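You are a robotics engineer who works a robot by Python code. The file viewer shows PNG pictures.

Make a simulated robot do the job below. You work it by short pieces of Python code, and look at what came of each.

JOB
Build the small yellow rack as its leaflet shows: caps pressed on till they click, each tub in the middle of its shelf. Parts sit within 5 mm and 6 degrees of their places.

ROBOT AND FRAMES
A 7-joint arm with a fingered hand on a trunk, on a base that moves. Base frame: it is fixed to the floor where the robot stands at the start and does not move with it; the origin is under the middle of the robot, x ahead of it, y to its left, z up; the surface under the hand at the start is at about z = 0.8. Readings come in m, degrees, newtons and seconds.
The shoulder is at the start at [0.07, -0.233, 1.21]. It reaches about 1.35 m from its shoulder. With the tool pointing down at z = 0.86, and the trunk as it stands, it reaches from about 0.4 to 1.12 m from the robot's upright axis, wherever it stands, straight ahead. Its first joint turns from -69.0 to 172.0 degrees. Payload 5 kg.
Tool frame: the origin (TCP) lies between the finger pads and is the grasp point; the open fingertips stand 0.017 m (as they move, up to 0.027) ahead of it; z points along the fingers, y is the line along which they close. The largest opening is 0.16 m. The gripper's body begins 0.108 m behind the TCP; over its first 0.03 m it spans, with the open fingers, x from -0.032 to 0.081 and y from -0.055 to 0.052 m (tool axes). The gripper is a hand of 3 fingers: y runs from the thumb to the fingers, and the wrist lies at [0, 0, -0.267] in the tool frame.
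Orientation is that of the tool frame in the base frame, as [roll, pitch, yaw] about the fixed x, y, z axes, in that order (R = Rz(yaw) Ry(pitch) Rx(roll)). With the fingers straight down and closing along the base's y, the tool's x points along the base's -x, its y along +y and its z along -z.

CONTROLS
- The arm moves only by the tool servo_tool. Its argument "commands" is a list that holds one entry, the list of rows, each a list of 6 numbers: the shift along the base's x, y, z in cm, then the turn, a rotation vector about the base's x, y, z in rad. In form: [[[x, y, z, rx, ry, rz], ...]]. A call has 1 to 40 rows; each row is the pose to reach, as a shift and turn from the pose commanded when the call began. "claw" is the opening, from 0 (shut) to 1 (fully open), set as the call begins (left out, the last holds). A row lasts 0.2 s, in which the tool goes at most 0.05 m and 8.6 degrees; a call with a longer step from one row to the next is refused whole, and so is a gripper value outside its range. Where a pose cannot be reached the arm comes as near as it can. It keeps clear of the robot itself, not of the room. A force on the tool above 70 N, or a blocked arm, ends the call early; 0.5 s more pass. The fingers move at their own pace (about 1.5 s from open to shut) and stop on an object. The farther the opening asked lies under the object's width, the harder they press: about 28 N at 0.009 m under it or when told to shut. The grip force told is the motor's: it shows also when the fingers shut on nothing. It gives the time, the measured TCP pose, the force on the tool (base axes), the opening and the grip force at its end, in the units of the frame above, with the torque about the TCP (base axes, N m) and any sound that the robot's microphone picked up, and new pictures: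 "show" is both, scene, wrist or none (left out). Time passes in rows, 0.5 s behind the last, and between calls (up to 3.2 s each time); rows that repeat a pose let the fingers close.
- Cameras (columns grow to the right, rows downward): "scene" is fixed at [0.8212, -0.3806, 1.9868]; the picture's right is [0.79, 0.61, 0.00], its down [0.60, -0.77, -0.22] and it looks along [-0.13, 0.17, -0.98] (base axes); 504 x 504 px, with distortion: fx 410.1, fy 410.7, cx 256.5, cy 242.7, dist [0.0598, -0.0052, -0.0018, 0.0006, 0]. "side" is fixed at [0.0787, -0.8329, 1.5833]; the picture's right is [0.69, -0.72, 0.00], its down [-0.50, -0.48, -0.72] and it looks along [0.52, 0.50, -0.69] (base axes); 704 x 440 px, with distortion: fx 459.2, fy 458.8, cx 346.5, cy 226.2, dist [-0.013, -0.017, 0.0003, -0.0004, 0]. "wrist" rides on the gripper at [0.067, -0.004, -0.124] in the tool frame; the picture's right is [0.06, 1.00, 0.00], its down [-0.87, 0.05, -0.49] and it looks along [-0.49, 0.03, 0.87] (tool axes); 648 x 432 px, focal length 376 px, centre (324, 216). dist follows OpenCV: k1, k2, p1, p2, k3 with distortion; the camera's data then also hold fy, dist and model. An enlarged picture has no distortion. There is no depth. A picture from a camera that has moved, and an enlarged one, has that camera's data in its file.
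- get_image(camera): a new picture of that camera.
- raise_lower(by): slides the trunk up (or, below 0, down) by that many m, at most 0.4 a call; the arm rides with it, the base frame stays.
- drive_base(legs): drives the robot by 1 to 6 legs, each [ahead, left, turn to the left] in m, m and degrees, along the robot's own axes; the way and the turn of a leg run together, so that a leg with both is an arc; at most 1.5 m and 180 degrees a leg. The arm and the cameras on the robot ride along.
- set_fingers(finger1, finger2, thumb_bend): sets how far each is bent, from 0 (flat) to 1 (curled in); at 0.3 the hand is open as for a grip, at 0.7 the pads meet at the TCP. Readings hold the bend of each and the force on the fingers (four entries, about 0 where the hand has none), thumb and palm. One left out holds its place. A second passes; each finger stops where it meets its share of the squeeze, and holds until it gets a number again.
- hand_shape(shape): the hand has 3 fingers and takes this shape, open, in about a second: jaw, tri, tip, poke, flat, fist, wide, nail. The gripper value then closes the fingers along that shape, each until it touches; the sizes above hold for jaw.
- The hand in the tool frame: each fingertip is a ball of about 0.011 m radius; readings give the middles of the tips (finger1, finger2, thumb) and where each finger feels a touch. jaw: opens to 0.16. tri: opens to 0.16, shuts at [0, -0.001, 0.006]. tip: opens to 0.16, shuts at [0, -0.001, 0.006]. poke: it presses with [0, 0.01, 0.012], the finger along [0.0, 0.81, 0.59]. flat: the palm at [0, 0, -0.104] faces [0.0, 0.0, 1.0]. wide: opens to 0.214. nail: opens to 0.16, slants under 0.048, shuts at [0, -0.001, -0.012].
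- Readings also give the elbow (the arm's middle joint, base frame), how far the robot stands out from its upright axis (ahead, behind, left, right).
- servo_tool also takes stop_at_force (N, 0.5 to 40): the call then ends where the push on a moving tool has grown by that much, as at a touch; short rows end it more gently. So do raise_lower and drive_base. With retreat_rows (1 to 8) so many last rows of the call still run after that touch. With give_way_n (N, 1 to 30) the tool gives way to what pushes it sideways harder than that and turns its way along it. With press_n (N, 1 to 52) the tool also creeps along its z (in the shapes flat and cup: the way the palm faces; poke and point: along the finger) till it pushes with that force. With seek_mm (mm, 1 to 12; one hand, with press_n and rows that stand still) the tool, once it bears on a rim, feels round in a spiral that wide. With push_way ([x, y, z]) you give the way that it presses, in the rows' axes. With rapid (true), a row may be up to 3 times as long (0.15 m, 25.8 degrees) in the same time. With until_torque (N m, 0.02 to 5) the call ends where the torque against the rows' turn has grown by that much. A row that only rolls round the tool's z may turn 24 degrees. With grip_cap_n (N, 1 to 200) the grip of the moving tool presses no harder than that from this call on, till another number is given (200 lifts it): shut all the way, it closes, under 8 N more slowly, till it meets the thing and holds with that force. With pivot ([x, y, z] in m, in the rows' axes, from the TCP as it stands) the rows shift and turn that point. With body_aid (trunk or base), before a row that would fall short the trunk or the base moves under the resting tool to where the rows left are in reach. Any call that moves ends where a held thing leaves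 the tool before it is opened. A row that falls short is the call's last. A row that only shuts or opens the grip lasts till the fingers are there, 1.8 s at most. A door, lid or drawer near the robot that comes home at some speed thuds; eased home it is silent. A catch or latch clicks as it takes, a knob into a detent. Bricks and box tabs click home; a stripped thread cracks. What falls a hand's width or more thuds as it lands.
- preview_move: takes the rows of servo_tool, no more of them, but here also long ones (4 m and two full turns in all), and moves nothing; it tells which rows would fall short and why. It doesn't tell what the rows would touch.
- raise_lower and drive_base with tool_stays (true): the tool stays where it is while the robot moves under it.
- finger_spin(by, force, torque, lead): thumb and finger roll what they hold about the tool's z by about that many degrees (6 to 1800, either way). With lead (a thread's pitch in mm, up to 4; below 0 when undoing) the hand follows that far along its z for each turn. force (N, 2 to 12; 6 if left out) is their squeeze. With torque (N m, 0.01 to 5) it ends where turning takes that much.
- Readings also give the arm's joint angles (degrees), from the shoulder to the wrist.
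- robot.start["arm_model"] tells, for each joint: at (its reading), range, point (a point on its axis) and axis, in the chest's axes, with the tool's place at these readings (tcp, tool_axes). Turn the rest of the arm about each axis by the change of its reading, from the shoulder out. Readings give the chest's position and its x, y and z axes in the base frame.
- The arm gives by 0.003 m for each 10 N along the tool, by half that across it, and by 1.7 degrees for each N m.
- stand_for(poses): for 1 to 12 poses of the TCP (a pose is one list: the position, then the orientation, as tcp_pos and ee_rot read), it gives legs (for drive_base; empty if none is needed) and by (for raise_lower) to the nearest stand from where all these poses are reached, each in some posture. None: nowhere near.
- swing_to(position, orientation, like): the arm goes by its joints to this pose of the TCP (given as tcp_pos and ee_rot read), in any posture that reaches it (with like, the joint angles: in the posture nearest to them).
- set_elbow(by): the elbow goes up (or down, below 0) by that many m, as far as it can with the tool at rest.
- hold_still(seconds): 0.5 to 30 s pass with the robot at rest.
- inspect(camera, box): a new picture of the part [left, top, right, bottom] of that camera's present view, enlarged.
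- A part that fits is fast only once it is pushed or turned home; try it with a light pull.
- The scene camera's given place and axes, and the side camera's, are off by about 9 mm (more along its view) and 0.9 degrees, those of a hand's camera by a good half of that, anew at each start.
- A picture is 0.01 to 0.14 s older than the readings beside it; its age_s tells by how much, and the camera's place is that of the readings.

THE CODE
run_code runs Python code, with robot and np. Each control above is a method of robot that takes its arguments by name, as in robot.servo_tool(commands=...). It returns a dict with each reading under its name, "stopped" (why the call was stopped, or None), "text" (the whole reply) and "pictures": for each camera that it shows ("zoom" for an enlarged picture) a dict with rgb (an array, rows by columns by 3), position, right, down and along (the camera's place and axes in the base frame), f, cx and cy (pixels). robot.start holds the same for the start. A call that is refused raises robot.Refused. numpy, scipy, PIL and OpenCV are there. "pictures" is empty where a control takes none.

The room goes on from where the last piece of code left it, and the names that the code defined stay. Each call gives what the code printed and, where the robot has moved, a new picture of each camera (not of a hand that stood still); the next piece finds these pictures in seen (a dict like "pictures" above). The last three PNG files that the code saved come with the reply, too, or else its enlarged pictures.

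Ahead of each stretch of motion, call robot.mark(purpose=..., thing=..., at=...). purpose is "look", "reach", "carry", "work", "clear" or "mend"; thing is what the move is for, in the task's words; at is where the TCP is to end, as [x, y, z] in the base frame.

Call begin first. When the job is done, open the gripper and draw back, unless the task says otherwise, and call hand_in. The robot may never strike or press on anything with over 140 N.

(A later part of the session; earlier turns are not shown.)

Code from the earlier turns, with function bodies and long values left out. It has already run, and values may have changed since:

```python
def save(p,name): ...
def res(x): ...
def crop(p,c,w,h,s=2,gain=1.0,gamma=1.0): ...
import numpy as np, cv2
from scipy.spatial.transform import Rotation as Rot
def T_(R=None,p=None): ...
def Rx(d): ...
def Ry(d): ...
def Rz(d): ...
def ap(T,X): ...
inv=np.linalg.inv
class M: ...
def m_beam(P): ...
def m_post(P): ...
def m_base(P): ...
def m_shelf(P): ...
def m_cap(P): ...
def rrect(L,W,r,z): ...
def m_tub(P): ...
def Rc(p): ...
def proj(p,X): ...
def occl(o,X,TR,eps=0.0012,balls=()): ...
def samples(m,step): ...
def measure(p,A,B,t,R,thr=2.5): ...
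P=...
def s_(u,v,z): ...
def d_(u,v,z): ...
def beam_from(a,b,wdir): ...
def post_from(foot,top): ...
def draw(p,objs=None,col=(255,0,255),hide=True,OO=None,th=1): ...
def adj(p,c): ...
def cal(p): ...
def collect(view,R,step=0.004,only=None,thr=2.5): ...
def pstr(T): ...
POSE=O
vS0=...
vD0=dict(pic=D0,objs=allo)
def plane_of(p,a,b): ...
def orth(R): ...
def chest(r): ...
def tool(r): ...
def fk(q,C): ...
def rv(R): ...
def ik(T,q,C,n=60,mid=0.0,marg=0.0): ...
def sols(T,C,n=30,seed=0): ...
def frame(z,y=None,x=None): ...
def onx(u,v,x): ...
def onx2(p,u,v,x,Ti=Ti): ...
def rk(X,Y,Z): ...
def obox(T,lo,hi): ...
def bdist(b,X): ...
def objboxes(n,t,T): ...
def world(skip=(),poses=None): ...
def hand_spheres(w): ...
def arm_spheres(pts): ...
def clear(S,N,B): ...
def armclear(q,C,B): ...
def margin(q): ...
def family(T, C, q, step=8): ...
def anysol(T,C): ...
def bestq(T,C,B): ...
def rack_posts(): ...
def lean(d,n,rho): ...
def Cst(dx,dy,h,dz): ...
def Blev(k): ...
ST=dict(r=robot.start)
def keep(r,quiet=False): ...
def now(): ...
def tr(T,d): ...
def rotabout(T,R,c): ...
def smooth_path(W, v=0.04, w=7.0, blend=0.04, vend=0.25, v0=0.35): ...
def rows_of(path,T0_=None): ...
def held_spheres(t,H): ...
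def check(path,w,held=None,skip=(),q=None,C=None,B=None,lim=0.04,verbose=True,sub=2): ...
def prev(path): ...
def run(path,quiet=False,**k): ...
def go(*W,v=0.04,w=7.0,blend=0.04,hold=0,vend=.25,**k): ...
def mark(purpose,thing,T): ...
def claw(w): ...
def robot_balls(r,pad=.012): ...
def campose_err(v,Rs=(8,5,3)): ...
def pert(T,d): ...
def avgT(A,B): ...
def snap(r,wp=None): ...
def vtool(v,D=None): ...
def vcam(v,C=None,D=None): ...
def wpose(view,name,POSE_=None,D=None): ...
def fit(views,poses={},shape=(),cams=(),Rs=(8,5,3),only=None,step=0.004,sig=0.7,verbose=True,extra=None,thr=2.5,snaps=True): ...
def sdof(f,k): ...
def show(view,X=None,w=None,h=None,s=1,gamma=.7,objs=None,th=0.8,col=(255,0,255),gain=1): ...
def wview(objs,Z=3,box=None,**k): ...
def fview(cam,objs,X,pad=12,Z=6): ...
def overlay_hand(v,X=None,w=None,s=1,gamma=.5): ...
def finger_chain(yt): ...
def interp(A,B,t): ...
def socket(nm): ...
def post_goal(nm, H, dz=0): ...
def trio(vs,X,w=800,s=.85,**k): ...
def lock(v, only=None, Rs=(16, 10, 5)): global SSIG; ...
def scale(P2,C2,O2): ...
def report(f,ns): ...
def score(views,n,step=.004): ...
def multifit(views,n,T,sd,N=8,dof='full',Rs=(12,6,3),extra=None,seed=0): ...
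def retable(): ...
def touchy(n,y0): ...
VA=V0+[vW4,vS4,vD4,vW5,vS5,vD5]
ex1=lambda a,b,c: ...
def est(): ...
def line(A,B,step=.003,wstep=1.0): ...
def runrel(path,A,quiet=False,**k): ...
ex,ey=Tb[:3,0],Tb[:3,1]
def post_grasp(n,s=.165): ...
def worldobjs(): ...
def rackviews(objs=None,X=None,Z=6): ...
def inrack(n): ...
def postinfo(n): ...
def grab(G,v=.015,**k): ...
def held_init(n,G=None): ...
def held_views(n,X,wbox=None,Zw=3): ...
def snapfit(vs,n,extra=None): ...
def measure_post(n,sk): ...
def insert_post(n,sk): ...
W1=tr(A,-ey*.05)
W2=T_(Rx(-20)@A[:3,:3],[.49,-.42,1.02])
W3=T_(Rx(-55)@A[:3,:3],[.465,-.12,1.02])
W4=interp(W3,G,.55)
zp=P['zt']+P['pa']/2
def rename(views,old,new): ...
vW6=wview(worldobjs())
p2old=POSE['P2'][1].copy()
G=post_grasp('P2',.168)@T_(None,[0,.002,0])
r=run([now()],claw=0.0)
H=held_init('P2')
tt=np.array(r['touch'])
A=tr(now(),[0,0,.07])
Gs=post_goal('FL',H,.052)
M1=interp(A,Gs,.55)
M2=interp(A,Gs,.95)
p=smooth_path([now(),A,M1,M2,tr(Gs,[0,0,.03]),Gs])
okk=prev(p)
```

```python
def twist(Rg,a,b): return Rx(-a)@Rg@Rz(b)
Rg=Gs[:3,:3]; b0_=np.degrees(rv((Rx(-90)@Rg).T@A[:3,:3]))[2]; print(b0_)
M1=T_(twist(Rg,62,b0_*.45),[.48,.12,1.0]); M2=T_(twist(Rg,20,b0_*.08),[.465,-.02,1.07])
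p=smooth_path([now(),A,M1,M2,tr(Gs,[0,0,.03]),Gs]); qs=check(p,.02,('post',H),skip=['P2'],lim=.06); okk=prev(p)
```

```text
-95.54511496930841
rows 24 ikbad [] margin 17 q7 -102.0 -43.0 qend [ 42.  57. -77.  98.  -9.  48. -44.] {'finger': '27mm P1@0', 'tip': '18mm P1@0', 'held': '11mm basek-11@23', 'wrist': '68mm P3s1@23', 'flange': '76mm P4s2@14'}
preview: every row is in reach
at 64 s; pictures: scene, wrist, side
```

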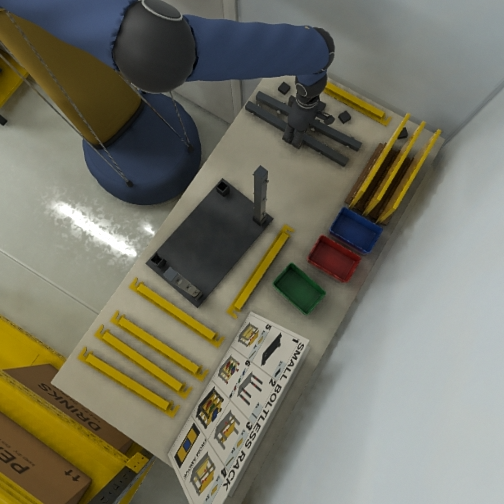

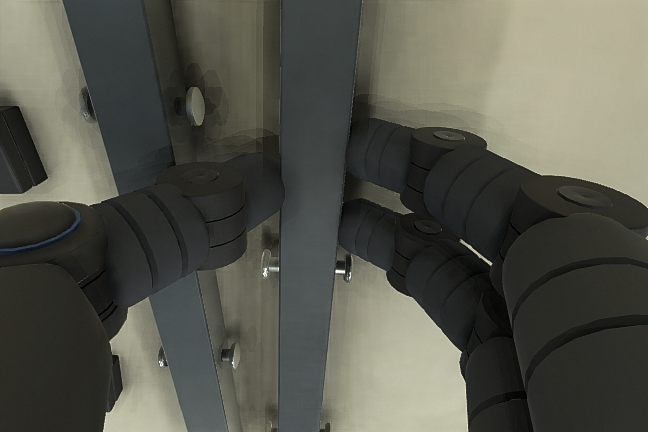

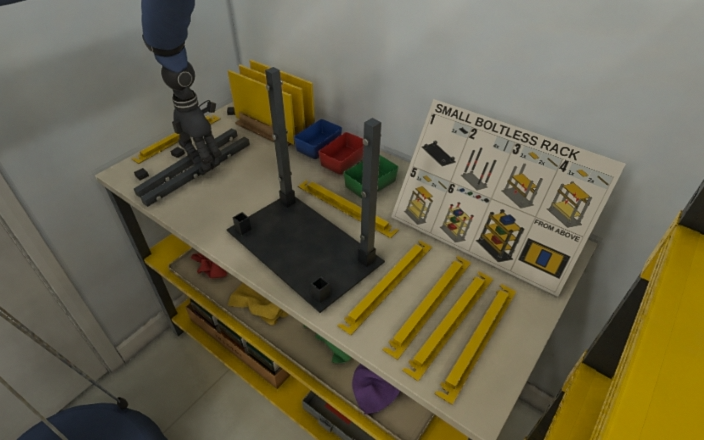

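```python
def measure_post(n,sk):
    H=POSE['h'+n][1]; pe=ap(now()@H,[[0,0,-.06],[0,0,.36]]); vs=held_views(n,pe,wbox=[216,0,432,432])
    tt=np.array(ST['r']['touch']); ex_=touchy('h'+n,(tt[:2,1].mean()+tt[2,1])/2)
    multifit(vs,'h'+n,H,[.0015,.0005,.0015,.01,.015,.004],N=6,extra=ex_)
    f=fit(vs,{'h'+n:'full'},only=['h'+n],Rs=(4,3,2.5),extra=ex_)
    print(pstr(POSE['h'+n][1]),'true-tcp',((est()[:3,3]-now()[:3,3])*1000).round(1),'| post in socket frame',pstr(inv(socket(sk))@est()@POSE['h'+n][1]))
    save(np.hstack([show(vs[1],pe.mean(0),700,700,1),show(vs[2],pe.mean(0),1200,1200,700/1200),cv2.resize(show(vs[0],s=.54),(350,700))]),'l1.png'); return vs
mark('carry','post',post_goal('FL',H)); r=run(p+[p[-1]]*4); print(r['elbow'],pstr(Gs))
vs=measure_post('P2','FL')
```

```text
t 70.2 stop None | tcp [0.4752, -0.112, 1.0287] [-61.0, 89.6, 27.6] F [-0.6, 0.0, -1.6] M [-0.03, 0.0, 0.01] w 0.0183 g 28.1 q [52.5, 57.4, -93.0, 98.6, 3.7, 47.6, -37.8] {'mean force': [-0.04, 0.26, -2.14], 'touch': [[0.0151, 0.0101, 0.0061], [-0.0144, 0.0097, 0.0066], [-0.0003, -0.0116, 0.004]], "joints allow a turn about the tool's z of": [240.0, -160.0]}
[0.151, -0.6867, 1.3039] [ 0.4747 -0.1131  1.0289] [-123.68   89.82  -35.27]
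fit  wr:57/1.10 sc:101/0.31 si:120/0.41
hP2 scores [154, 154, 154, 154, 154, 154] [ 0.1676 -0.0011  0.0092] [-89.42  -2.38  90.16] [0.16 0.09 0.13 0.43 0.07 0.05]
fit  wr:57/0.81 sc:102/0.32 si:122/0.40
[ 0.1678 -0.0009  0.0091] [-89.43  -2.24  90.17] true-tcp [-0.  -0.6 -0.7] | post in socket frame [ 0.0011 -0.0005  0.0522] [  0.36   0.14 177.92]
at 70 s; pictures: scene, wrist, side, l1.png
```

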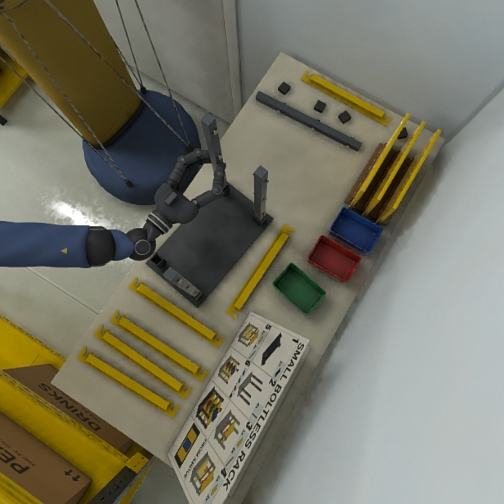

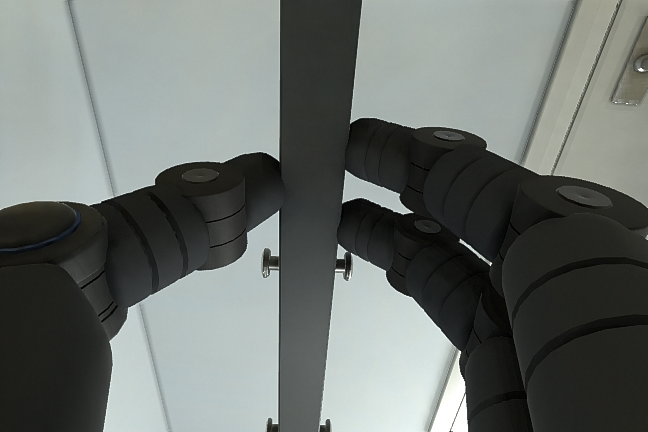

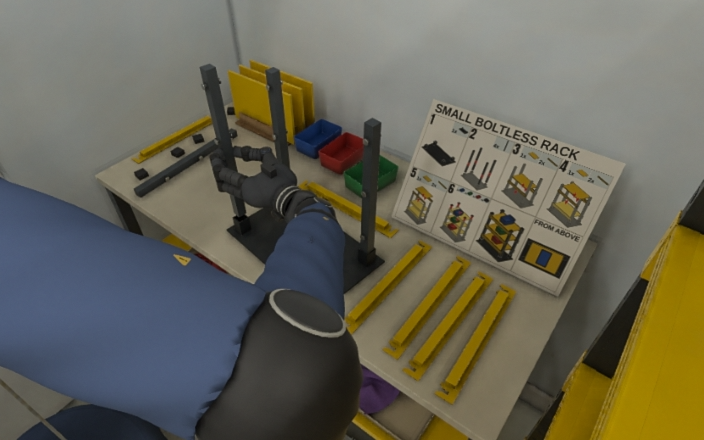

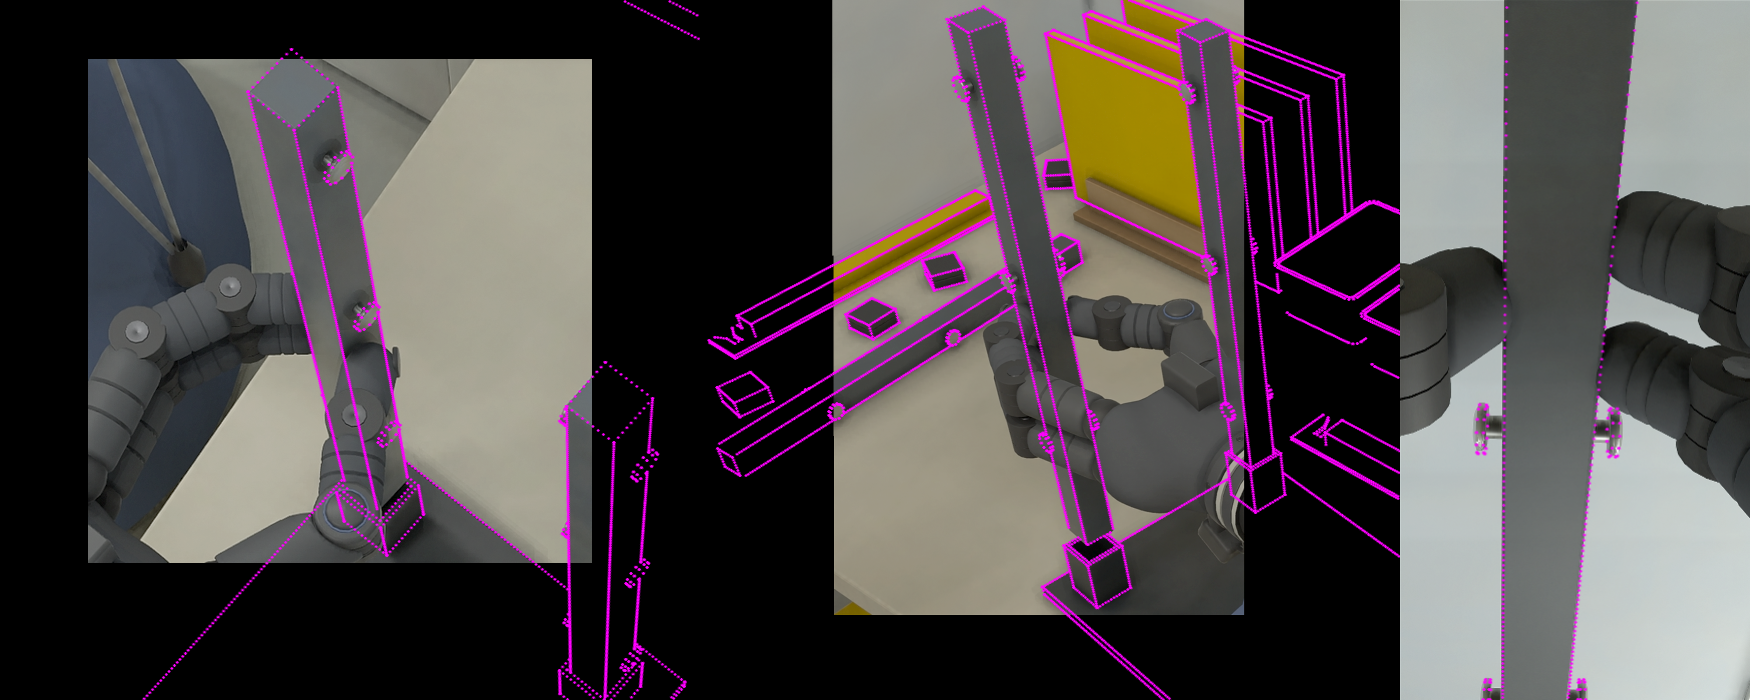

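```python
T=insert_post('P2','FL')
```

```text
t 75.2 stop stopped in row 22: the force on the tool changed by as much as was asked; the commanded pose now lies on the row's line, as far along as the tool got | tcp [0.4756, -0.1152, 0.9754] [5.7, 89.4, 96.2] F [-0.4, 0.0, 0.9] M [0.03, 0.01, 0.0] w 0.0185 g 27.6 q [50.4, 54.0, -93.9, 92.2, 3.6, 52.5, -40.1] {'touch': [[0.0145, 0.0097, 0.006], [-0.015, 0.0095, 0.006], [-0.0003, -0.0124, 0.0041]], "joints allow a turn about the tool's z of": [250.0, -160.0], 'stopped in row 22': "the force on the tool changed by as much as was asked; the commanded pose now lies on the row's line, as far along as the tool got"}
post in socket frame [ 0.0001 -0.0019 -0.0002] [ -0.02  -0.26 179.85]
at 75 s; pictures: scene, wrist, side
```

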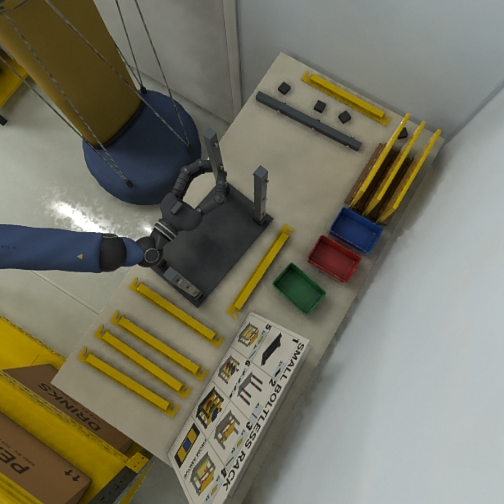

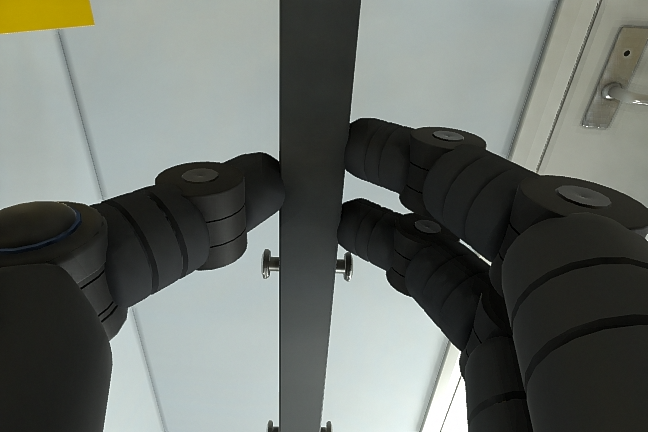

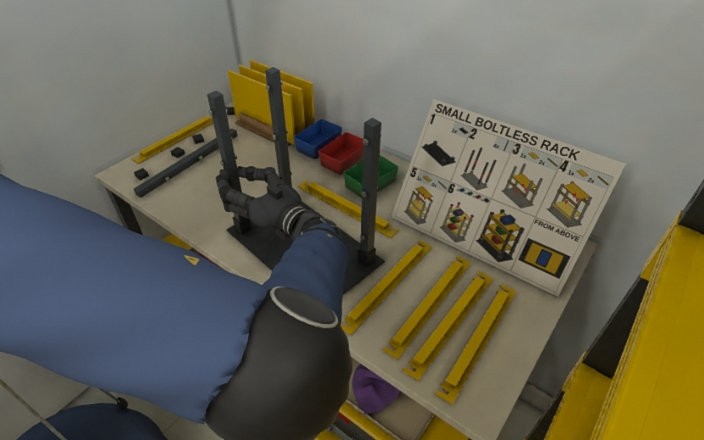

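```python
POSE['P2']=['post',socket('FL')@T_(Rz(180))]
A=now(); G=post_grasp('P1',.168)@T_(Rx(-2.3))
Rg=A[:3,:3]; b0_=np.degrees(rv((Rx(-90)@Rg).T@G[:3,:3]))[2]; print(b0_)
W1=tr(A,-ey*.05); W2=T_(twist(Rg,15,b0_*.1),[.365,-.15,1.0]); W3=T_(twist(Rg,50,b0_*.55),[.36,.04,1.0]); W4=T_(twist(Rg,80,b0_*.9),[.46,.20,.95])
p=smooth_path([A,W1,W2,W3,W4,tr(G,[0,0,.075]),tr(G,[0,0,.03])]); qs=check(p,.038,lim=.06); okk=prev(p)
```

```text
81.30090860755769
rows 22 ikbad [] margin 11 q7 -41.0 67.0 qend [  74.   -4. -105.   70.  -70.   -9.   65.] {'wrist': '43mm P2@12', 'finger': '36mm P2s1@7', 'tip': '13mm P2@0', 'palm': '48mm P2s2@11', 'cam': '58mm basek-1-1@1', 'flange': '49mm P2s2@12', 'fore': '78mm P2@13'}
preview: every row is in reach
at 75 s; pictures: scene, wrist, side
```

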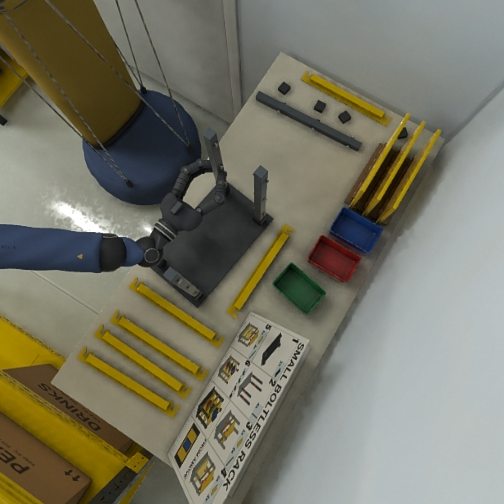

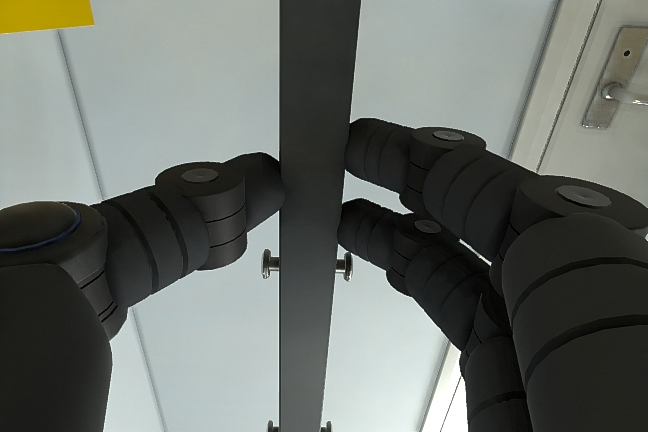

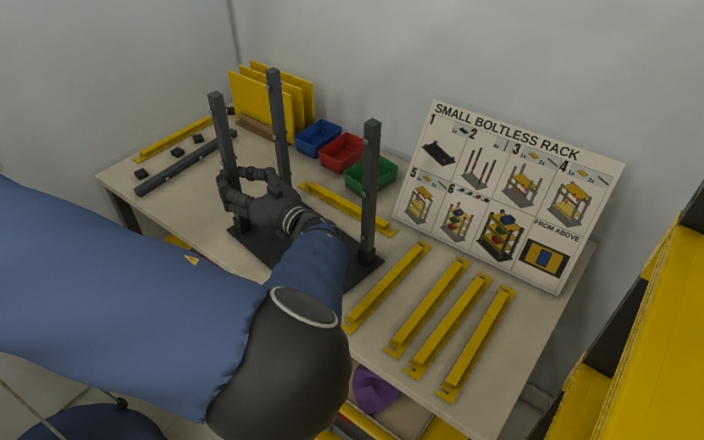

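```python
mark('clear','post',W1); run([A],claw=claw(.036),quiet=True)
mark('reach','post',G); r=run(p+[p[-1]]*2); print(pstr(inv(G)@now()))
vw=wview(worldobjs(),Z=2,rs=1); old=POSE['P1'][1].copy(); POSE['_P1']=['post',old]; rename(VA+[vW6],'P1','_P1')
f=fit([vw],{'P1':'plane'},Rs=(10,5,3)); print(pstr(inv(old)@POSE['P1'][1]))
save(show(vw,w=800),'l1.png')
```

```text
t 81.3 stop None | tcp [0.5259, 0.2356, 0.8524] [177.8, -0.2, -171.3] F [0.0, 0.4, 0.1] M [0.0, -0.01, 0.0] w 0.0363 g 0.0 q [74.1, -2.9, -103.9, 71.5, -70.7, -10.2, 65.7] {'mean force': [-0.17, -0.07, -0.27], "joints allow a turn about the tool's z of": [110.0, -260.0]}
[ 0.0013  0.0034 -0.0319] [ 0.1   0.2  -0.07]
fit  wr:140/0.50
[-0.0003  0.     -0.0011] [0.   0.07 0.  ]
at 81 s; pictures: scene, wrist, side, l1.png
```

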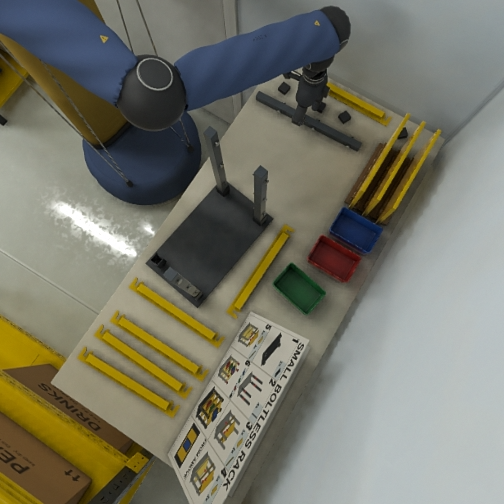

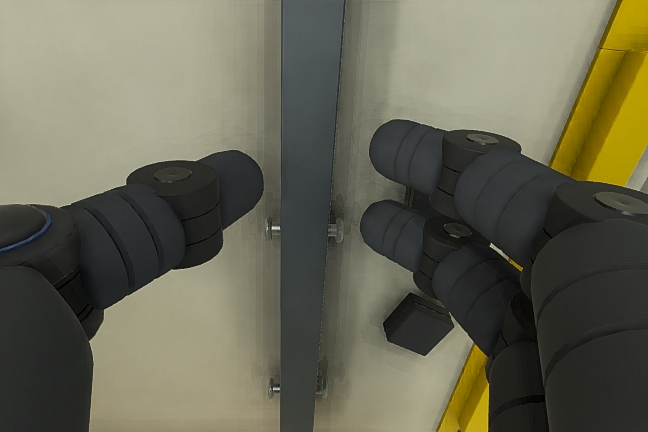

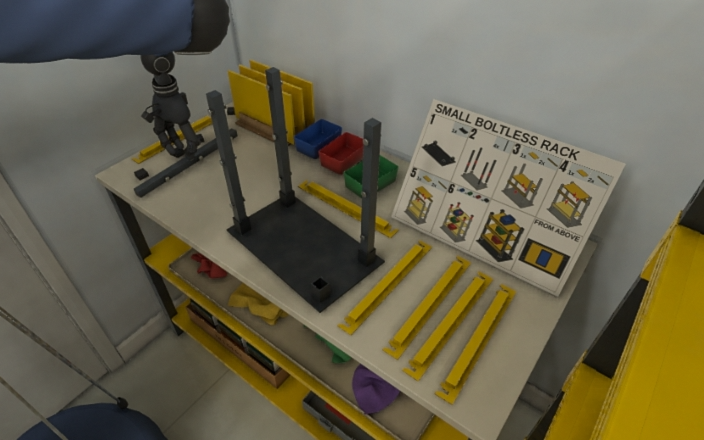

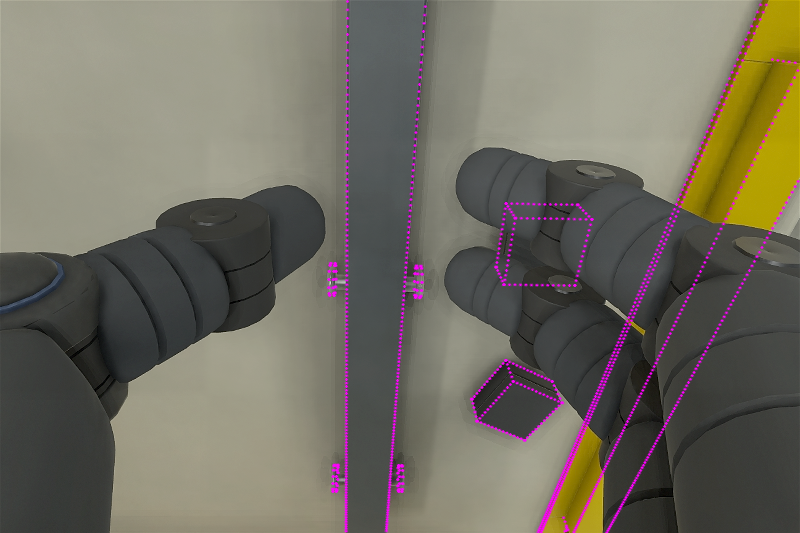

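```python
G=post_grasp('P1',.168)@T_(Rx(-2.3)); A=est()
p=smooth_path([A,tr(G,[0,0,.015]),G],v=.014,blend=.01); check(p,.036)
runrel(p,A,quiet=True); r=run([now()],claw=0.0); print(r['fingertips'])
H=held_init('P1'); tt=np.array(r['touch']); H[1,3]=(tt[:2,1].mean()+tt[2,1])/2; print(pstr(H))
A=tr(now(),[0,0,.07]); Gs=post_goal('FR',H,.052); Rg=Gs[:3,:3]; b0_=np.degrees(rv((Rx(-90)@Rg).T@A[:3,:3]))[2]
M1=T_(twist(Rg,60,b0_*.6),[.39,.13,1.02]); M2=T_(twist(Rg,25,b0_*.1),[.345,-.05,1.06]); M3=T_(twist(Rg,5,0),[.38,-.25,1.06])
p=smooth_path([now(),A,M1,M2,M3,tr(Gs,[0,0,.03]),Gs]); qs=check(p,.02,('post',H),skip=['P1'],lim=.06); okk=prev(p)
```

```text
rows 5 ikbad [] margin 14 q7 63.0 65.0 qend [  72.   -3. -106.   69.  -68.  -10.   63.] {'finger': '16mm C2@4', 'tip': '1mm table@4', 'fore': '62mm P2@4'}
t 84.2 stop None | tcp [0.5264, 0.2331, 0.8196] [177.8, -0.1, -171.3] F [0.5, -0.8, 0.8] M [-0.03, 0.03, -0.01] w 0.0184 g 28.8 q [72.8, -3.4, -105.9, 69.3, -68.1, -10.2, 64.3] {'mean force': [0.12, -0.17, -0.04], 'touch': [[0.0147, 0.0094, 0.0061], [-0.0151, 0.0098, 0.0046], [-0.0001, -0.0114, 0.0044]], "joints allow a turn about the tool's z of": [120.0, -260.0]}
[[0.0149, 0.0181, 0.0058], [-0.0149, 0.0184, 0.0063], [-0.0001, -0.0206, 0.0037]]
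[ 0.1679 -0.0009  0.009 ] [-90.1   -2.2   90.01]
rows 27 ikbad [] margin 13 q7 -45.0 67.0 qend [ 49.  68. -87.  82.  -7.  77. -45.] {'finger': '36mm C2@0', 'tip': '21mm table@0', 'palm': '43mm P2s2@12', 'held': '11mm basek-1-1@26', 'fore': '75mm P2@0', 'wrist': '64mm P2@10', 'flange': '56mm P2s2@11'}
preview: every row is in reach
at 84 s; pictures: scene, wrist, side
```

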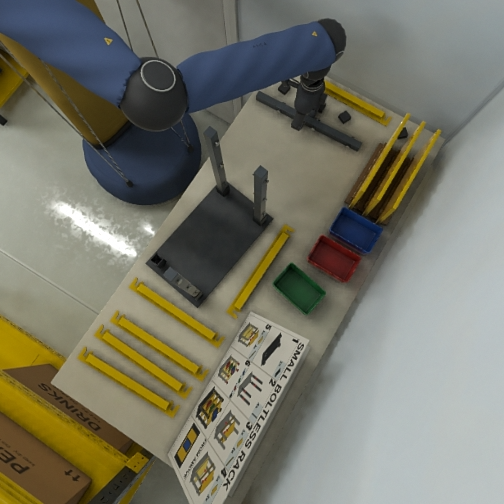

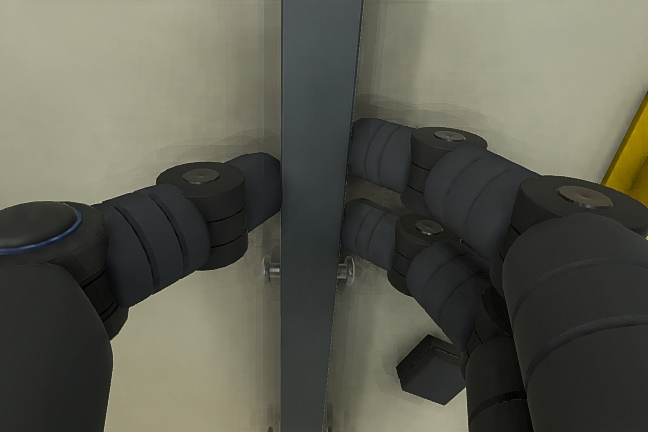

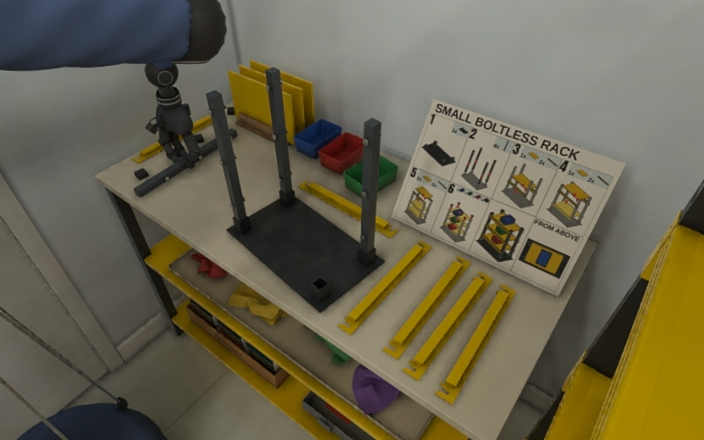

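```python
mark('carry','post',post_goal('FR',H)); r=run(p+[p[-1]]*4); print(r['elbow'],pstr(Gs))
vs=measure_post('P1','FR')
```

```text
t 91.1 stop None | tcp [0.4679, -0.3891, 1.0315] [114.5, 89.9, -154.7] F [0.0, -0.4, -2.2] M [0.0, 0.0, 0.0] w 0.0183 g 27.7 q [53.9, 69.0, -94.0, 83.6, 2.3, 75.8, -37.7] {'mean force': [0.16, 0.02, -2.24], 'touch': [[0.0143, 0.0098, 0.0053], [-0.0151, 0.0096, 0.0053], [-0.0001, -0.0128, 0.0037]], "joints allow a turn about the tool's z of": [270.0, -190.0]}
[0.0737, -0.7424, 1.3625] [ 0.4676 -0.391   1.0279] [-178.06   89.9   -87.45]
fit  wr:49/1.13 sc:109/0.39 si:120/0.63
hP1 scores [125, 125, 124, 124, 124, 77] [ 0.1682 -0.0018  0.0078] [-89.46  -3.62  89.7 ] [0.15 0.1  0.1  0.38 0.05 0.05]
fit  wr:67/0.87 sc:106/0.46 si:122/0.50
[ 0.1682 -0.0018  0.0069] [-89.39  -3.23  89.85] true-tcp [-0.6 -0.5 -0.9] | post in socket frame [ 0.0003 -0.0003  0.0544] [  0.61   0.02 179.21]
at 91 s; pictures: scene, wrist, side, l1.png
```

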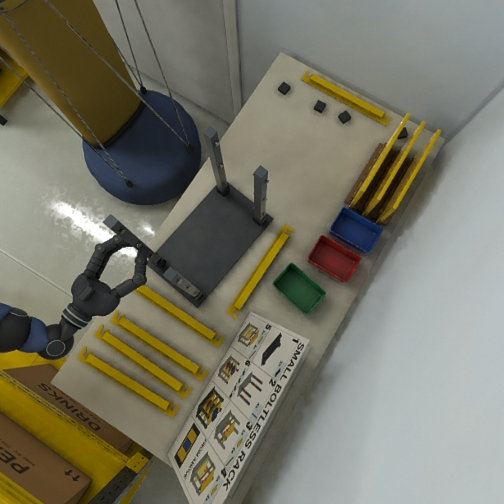

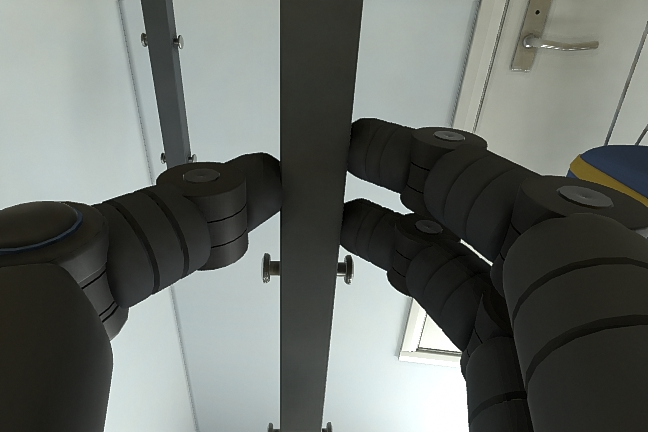

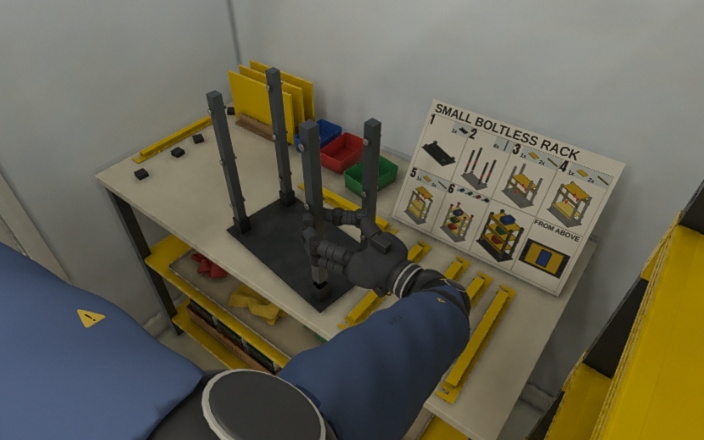

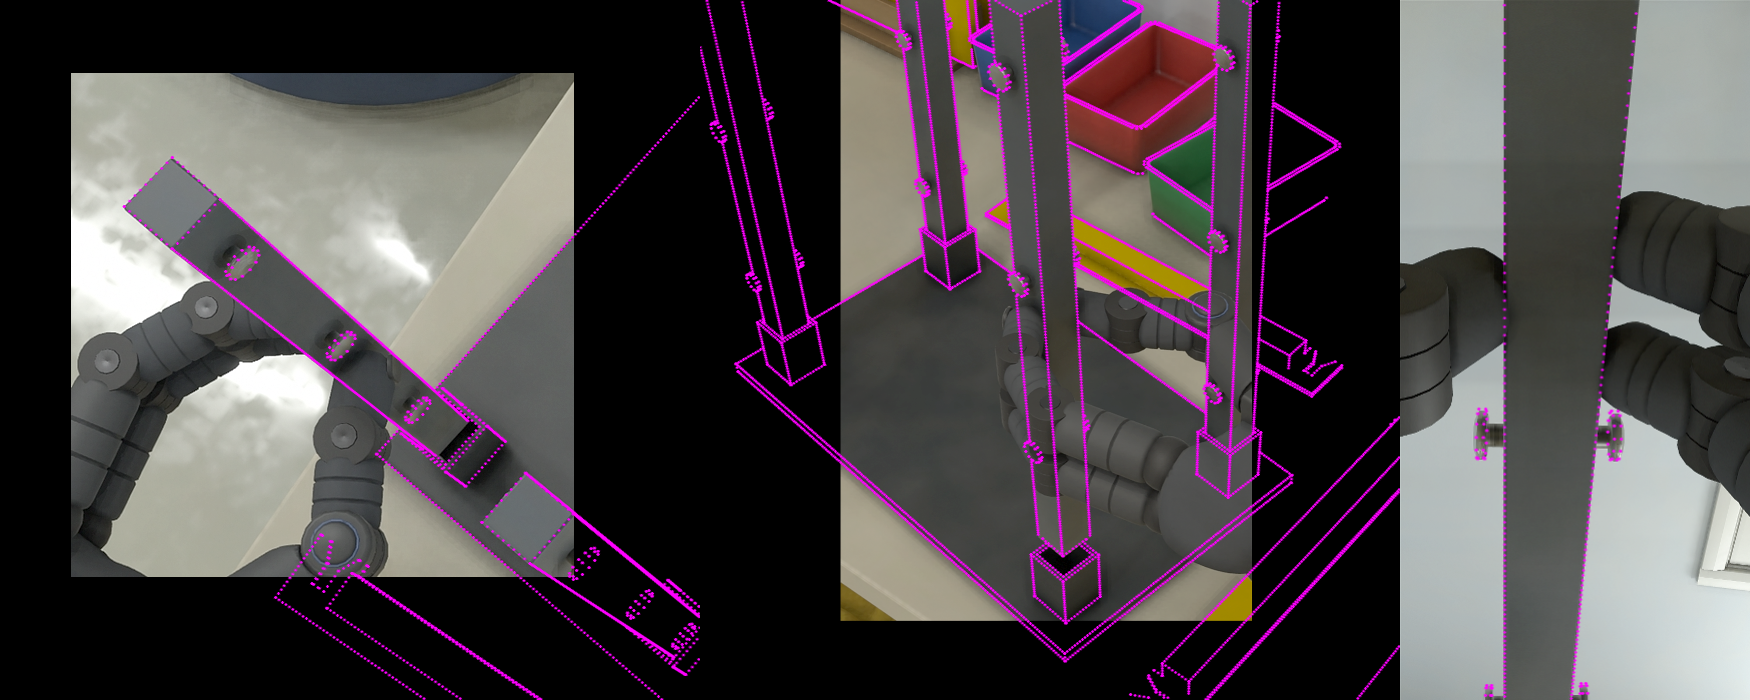

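```python
T=insert_post('P1','FR')
```

```text
t 96.1 stop stopped in row 22: the force on the tool changed by as much as was asked; the commanded pose now lies on the row's line, as far along as the tool got | tcp [0.4667, -0.3924, 0.9757] [8.7, 89.2, 100.0] F [-0.2, 0.0, 0.3] M [0.01, -0.03, 0.02] w 0.0184 g 28.2 q [49.9, 64.8, -93.5, 77.0, 4.4, 79.1, -39.1] {'touch': [[0.0155, 0.0098, 0.0044], [-0.0153, 0.0101, 0.0044], [0.0002, -0.012, 0.0039]], "joints allow a turn about the tool's z of": [280.0, -190.0], 'stopped in row 22': "the force on the tool changed by as much as was asked; the commanded pose now lies on the row's line, as far along as the tool got"}
post in socket frame [-0.0004 -0.0008 -0.0004] [ -0.19  -0.01 179.66]
at 96 s; pictures: scene, wrist, side
```

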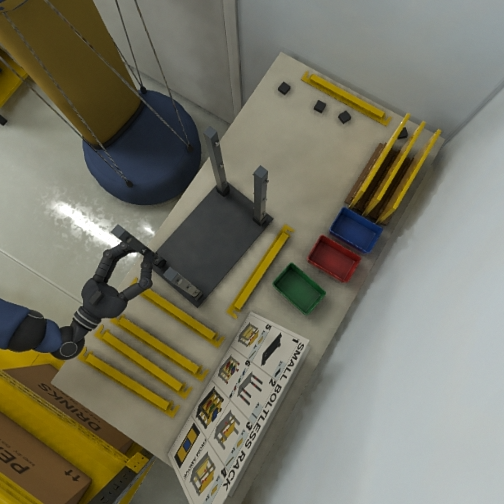

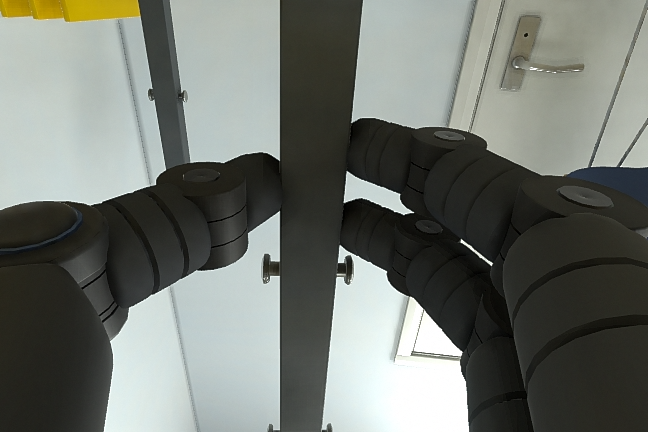

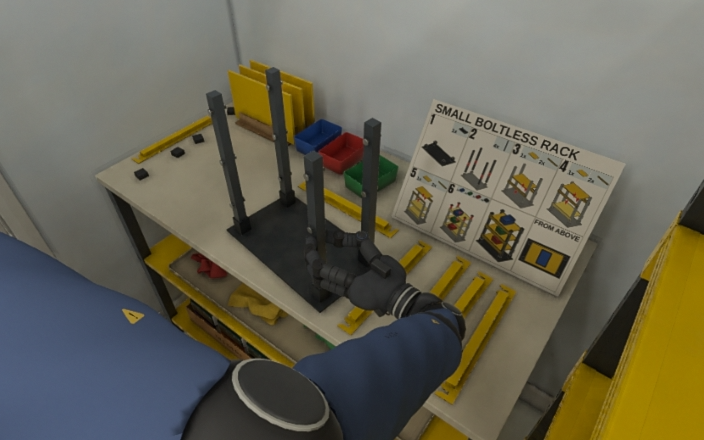

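```python
POSE['P1']=['post',socket('FR')@T_(Rz(180))]
def beam_grasp(n,s=0,thumb='top',tilt=2.0,dz=0):
    B=POSE[n][1]; sg=1 if thumb=='top' else -1   # tool y from thumb to fingers
    R=frame(-B[:3,1],y=-sg*B[:3,2]); R=Rot.from_rotvec(B[:3,0]*np.radians(tilt)).as_matrix()@R
    c=ap(B,[s,.0125+dz,-.0199]); return T_(R,c-R@np.array([0,-.001,.0053]))
STUD=lambda k:.0076+.087+.12*(k-1)
def beam_seat(side,k,out=0,up=0,Y=0):
    g=1 if side=='back' else -1
    R=np.c_[[0,g,0],[-g,0,0],[0,0,1]]; return POSE['base'][1]@T_(R,[g*(.081+.00255+out),Y,STUD(k)+.0176+up])
G=beam_grasp('B2'); print(pstr(G),G[:3,2],G[:3,1]); H=inv(G)@POSE['B2'][1]
A=now(); Rg=A[:3,:3]; b0_=np.degrees(rv((Rx(-90)@Rg).T@G[:3,:3]))[2]; print(b0_)
W1=tr(A,-ey*.05); W2=T_(twist(Rg,45,b0_*.5),[.53,-.515,.95])
p=smooth_path([A,W1,W2,tr(G,[0,0,.07]),tr(G,[0,0,.025])]); qs=check(p,.036,lim=.05); okk=prev(p)
Gh=beam_seat('back',1,.016,.034)@inv(H); top=beam_seat('back',1,.025,.30)@inv(H); print(pstr(Gh))
U=tr(G,[0,0,.10]); M1=interp(U,top,.35); M1[:3,3]=[.66,-.58,1.10]; M2=interp(U,top,.7); M2[:3,3]=[.66,-.47,1.26]; M3=tr(top,[0,0,.05])
p2=smooth_path([G,U,M1,M2,M3,top,Gh]); q2=check(p2,.02,('beam',H),skip=['B2'],q=qs[-1],lim=.06); print(q2[::4].round())
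```

```text
[ 0.6178 -0.556   0.8182] [ 178.      0.   -173.59] [-0.0039  0.0347 -0.9994] [-0.1116  0.9931  0.0349]
83.43196539394954
rows 22 ikbad [] margin 19 q7 -39.0 14.0 qend [  76.   51. -105.   70.  -62.    2.   13.] {'finger': '34mm B3l@21', 'tip': '9mm P1@0'}
preview: every row is in reach
[ 0.6239 -0.2466  0.9259] [-92.     0.   -91.59]
rows 30 ikbad [] margin 1 q7 -151.0 14.0 qend [  37.   43.  -96.   97.   72.  -31. -139.] {'finger': '30mm B3l@0', 'tip': '19mm table@0', 'cam': '31mm P1@28', 'held': '7mm P3@29', 'flange': '79mm base@29'}
[[  75.   51. -104.   69.  -62.    2.   13.]
 [  85.   58. -103.   84.  -68.   -9.   13.]
 [  91.   65. -102.  100.  -64.  -30.    1.]
 [  92.   68. -100.  116.  -57.  -51.  -12.]
 [  88.   69. -108.  127.    1.  -69.  -69.]
 [  70.   51. -114.  125.   82.  -55. -151.]
 [  51.   48. -104.  112.   77.  -42. -146.]
 [  38.   43.  -97.   99.   73.  -32. -139.]]
at 96 s; pictures: scene, wrist, side
```

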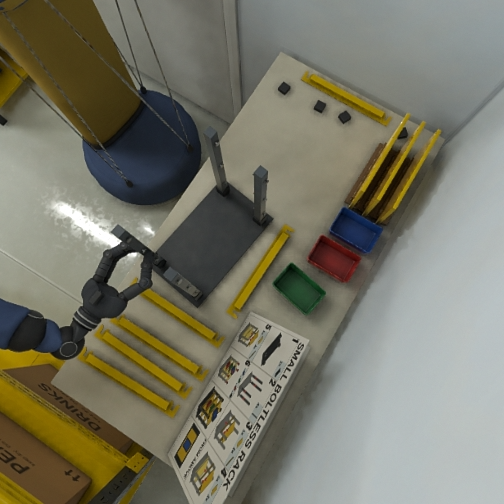

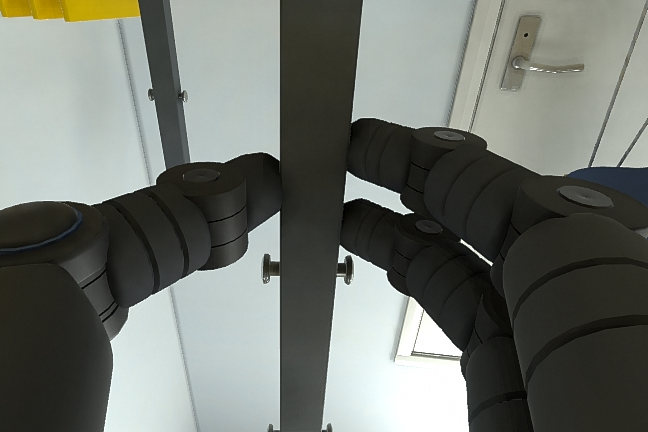

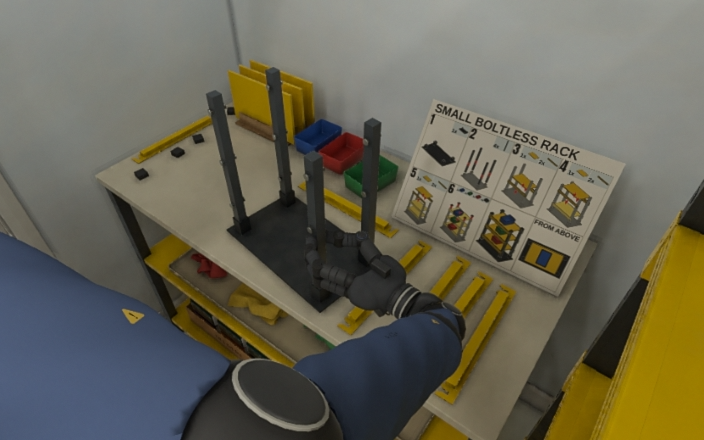

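```python
G=beam_grasp('B2',tilt=-2); print(G[:3,1])
p=smooth_path([A,W1,W2,tr(G,[0,0,.07]),tr(G,[0,0,.02])]); qs=check(p,.036,lim=.05)
mark('clear','post',W1); run([A],claw=claw(.034),quiet=True)
mark('reach','beam',G); r=run(p+[p[-1]]*3); print(pstr(inv(G)@now()),r['fingertips'])
vw=wview(worldobjs(),Z=2,rs=1); lock(vw,['B1','B2','B3','B4'],Rs=(8,4,3))
print(pstr(inv(G)@est()))
save(show(vw,w=900),'l1.png')
```

```text
[-0.1116  0.9931 -0.0349]
rows 22 ikbad [] margin 18 q7 -39.0 16.0 qend [  76.   51. -105.   71.  -63.   -3.   15.] {'finger': '32mm B3l@21', 'tip': '9mm P1@0'}
t 102.5 stop None | tcp [0.6153, -0.5581, 0.8375] [-178.3, -0.1, -173.2] F [-0.2, -0.1, -0.1] M [-0.02, -0.02, 0.01] w 0.0348 g 0.1 q [84.8, 48.7, -123.4, 73.5, -53.7, 4.7, 21.1] {'mean force': [0.56, -0.1, -0.32], "joints allow a turn about the tool's z of": [160.0, -200.0]}
[ 0.0027 -0.0028 -0.0193] [-0.3   0.09 -0.39] [[0.0154, 0.0264, 0.0059], [-0.0142, 0.0268, 0.0067], [-0.0007, -0.0289, 0.0037]]
fit  wr:199/0.44
snap [-0.4934 -0.1177  0.1734] [-0.0246  0.0196  0.0914]
[ 0.0025 -0.0026 -0.0189] [-0.31  0.11 -0.47]
at 103 s; pictures: scene, wrist, side, l1.png
```

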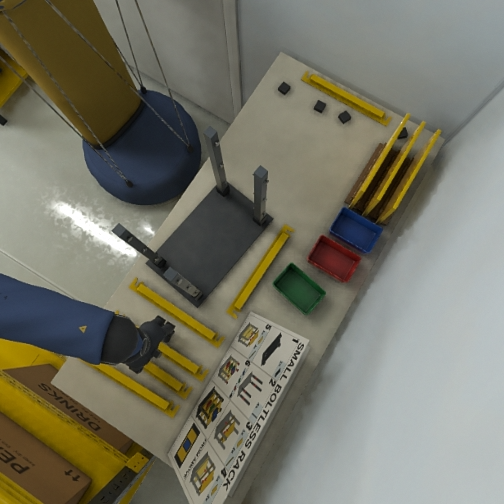

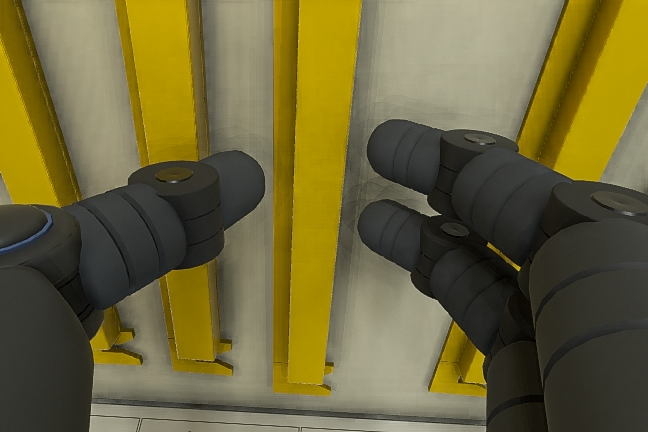

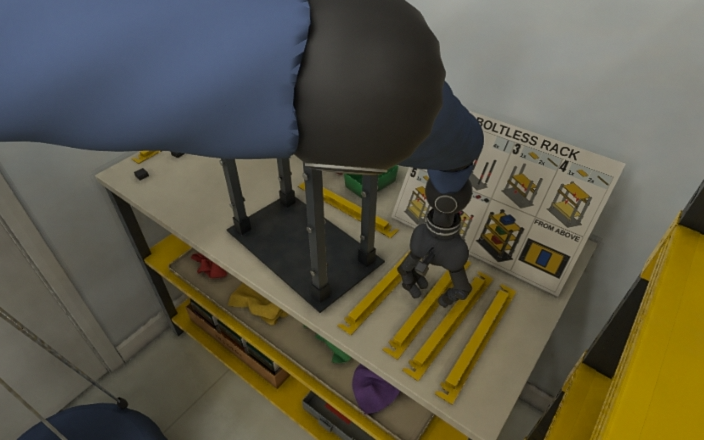

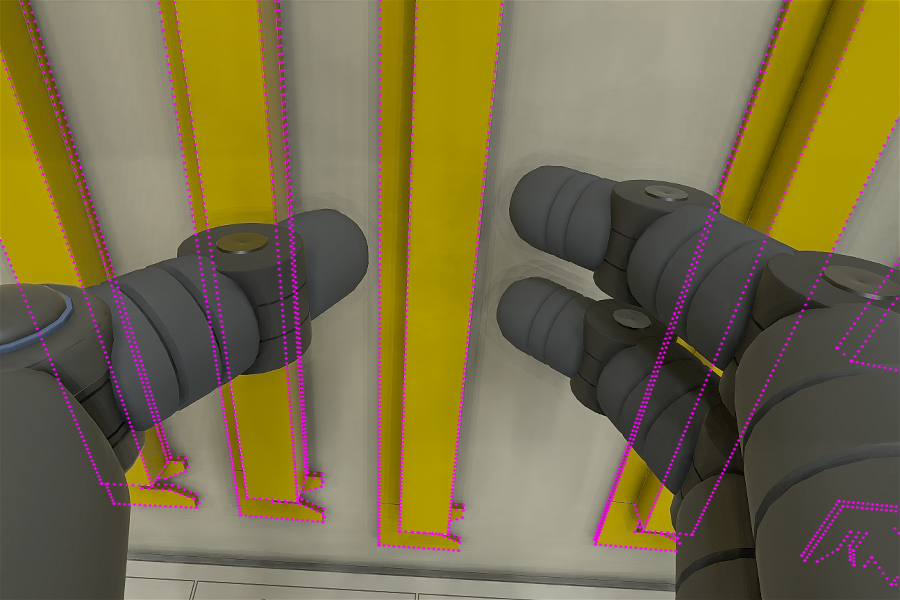

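```python
A=est(); p=line(A,tr(G,[0,0,.004]),.005)+line(tr(G,[0,0,.004]),tr(G,[0,0,-.005]),.001)
r=runrel(p,A,claw=claw(.027),stop_at_force=4); print(pstr(inv(G)@now()),r['fingertips'],r['finger forces'],r.get('touch'))
```

```text
t 105.3 stop stopped in row 11: the force on the tool changed by as much as was asked; the commanded pose now lies on the row's line, as far along as the tool got | tcp [0.6202, -0.5538, 0.8199] [-178.0, 0.1, -173.6] F [0.3, 0.1, 1.5] M [0.0, 0.0, 0.01] w 0.0268 g 0.1 q [83.1, 47.5, -122.8, 71.8, -52.8, 4.4, 21.5] {'touch': [None, [-0.0138, 0.0228, 0.0187], None], "joints allow a turn about the tool's z of": [160.0, -200.0], 'stopped in row 11': "the force on the tool changed by as much as was asked; the commanded pose now lies on the row's line, as far along as the tool got"}
[-0.0027  0.0015 -0.0018] [-0.   -0.1   0.01] [[0.0156, 0.0251, 0.0064], [-0.0152, 0.0241, 0.0067], [0.0001, -0.0251, 0.005]] [0.0, 1.4, 0.0, 0.0, 0.0, 0.0] [None, [-0.0138, 0.0228, 0.0187], None]
at 105 s; pictures: scene, wrist, side
```

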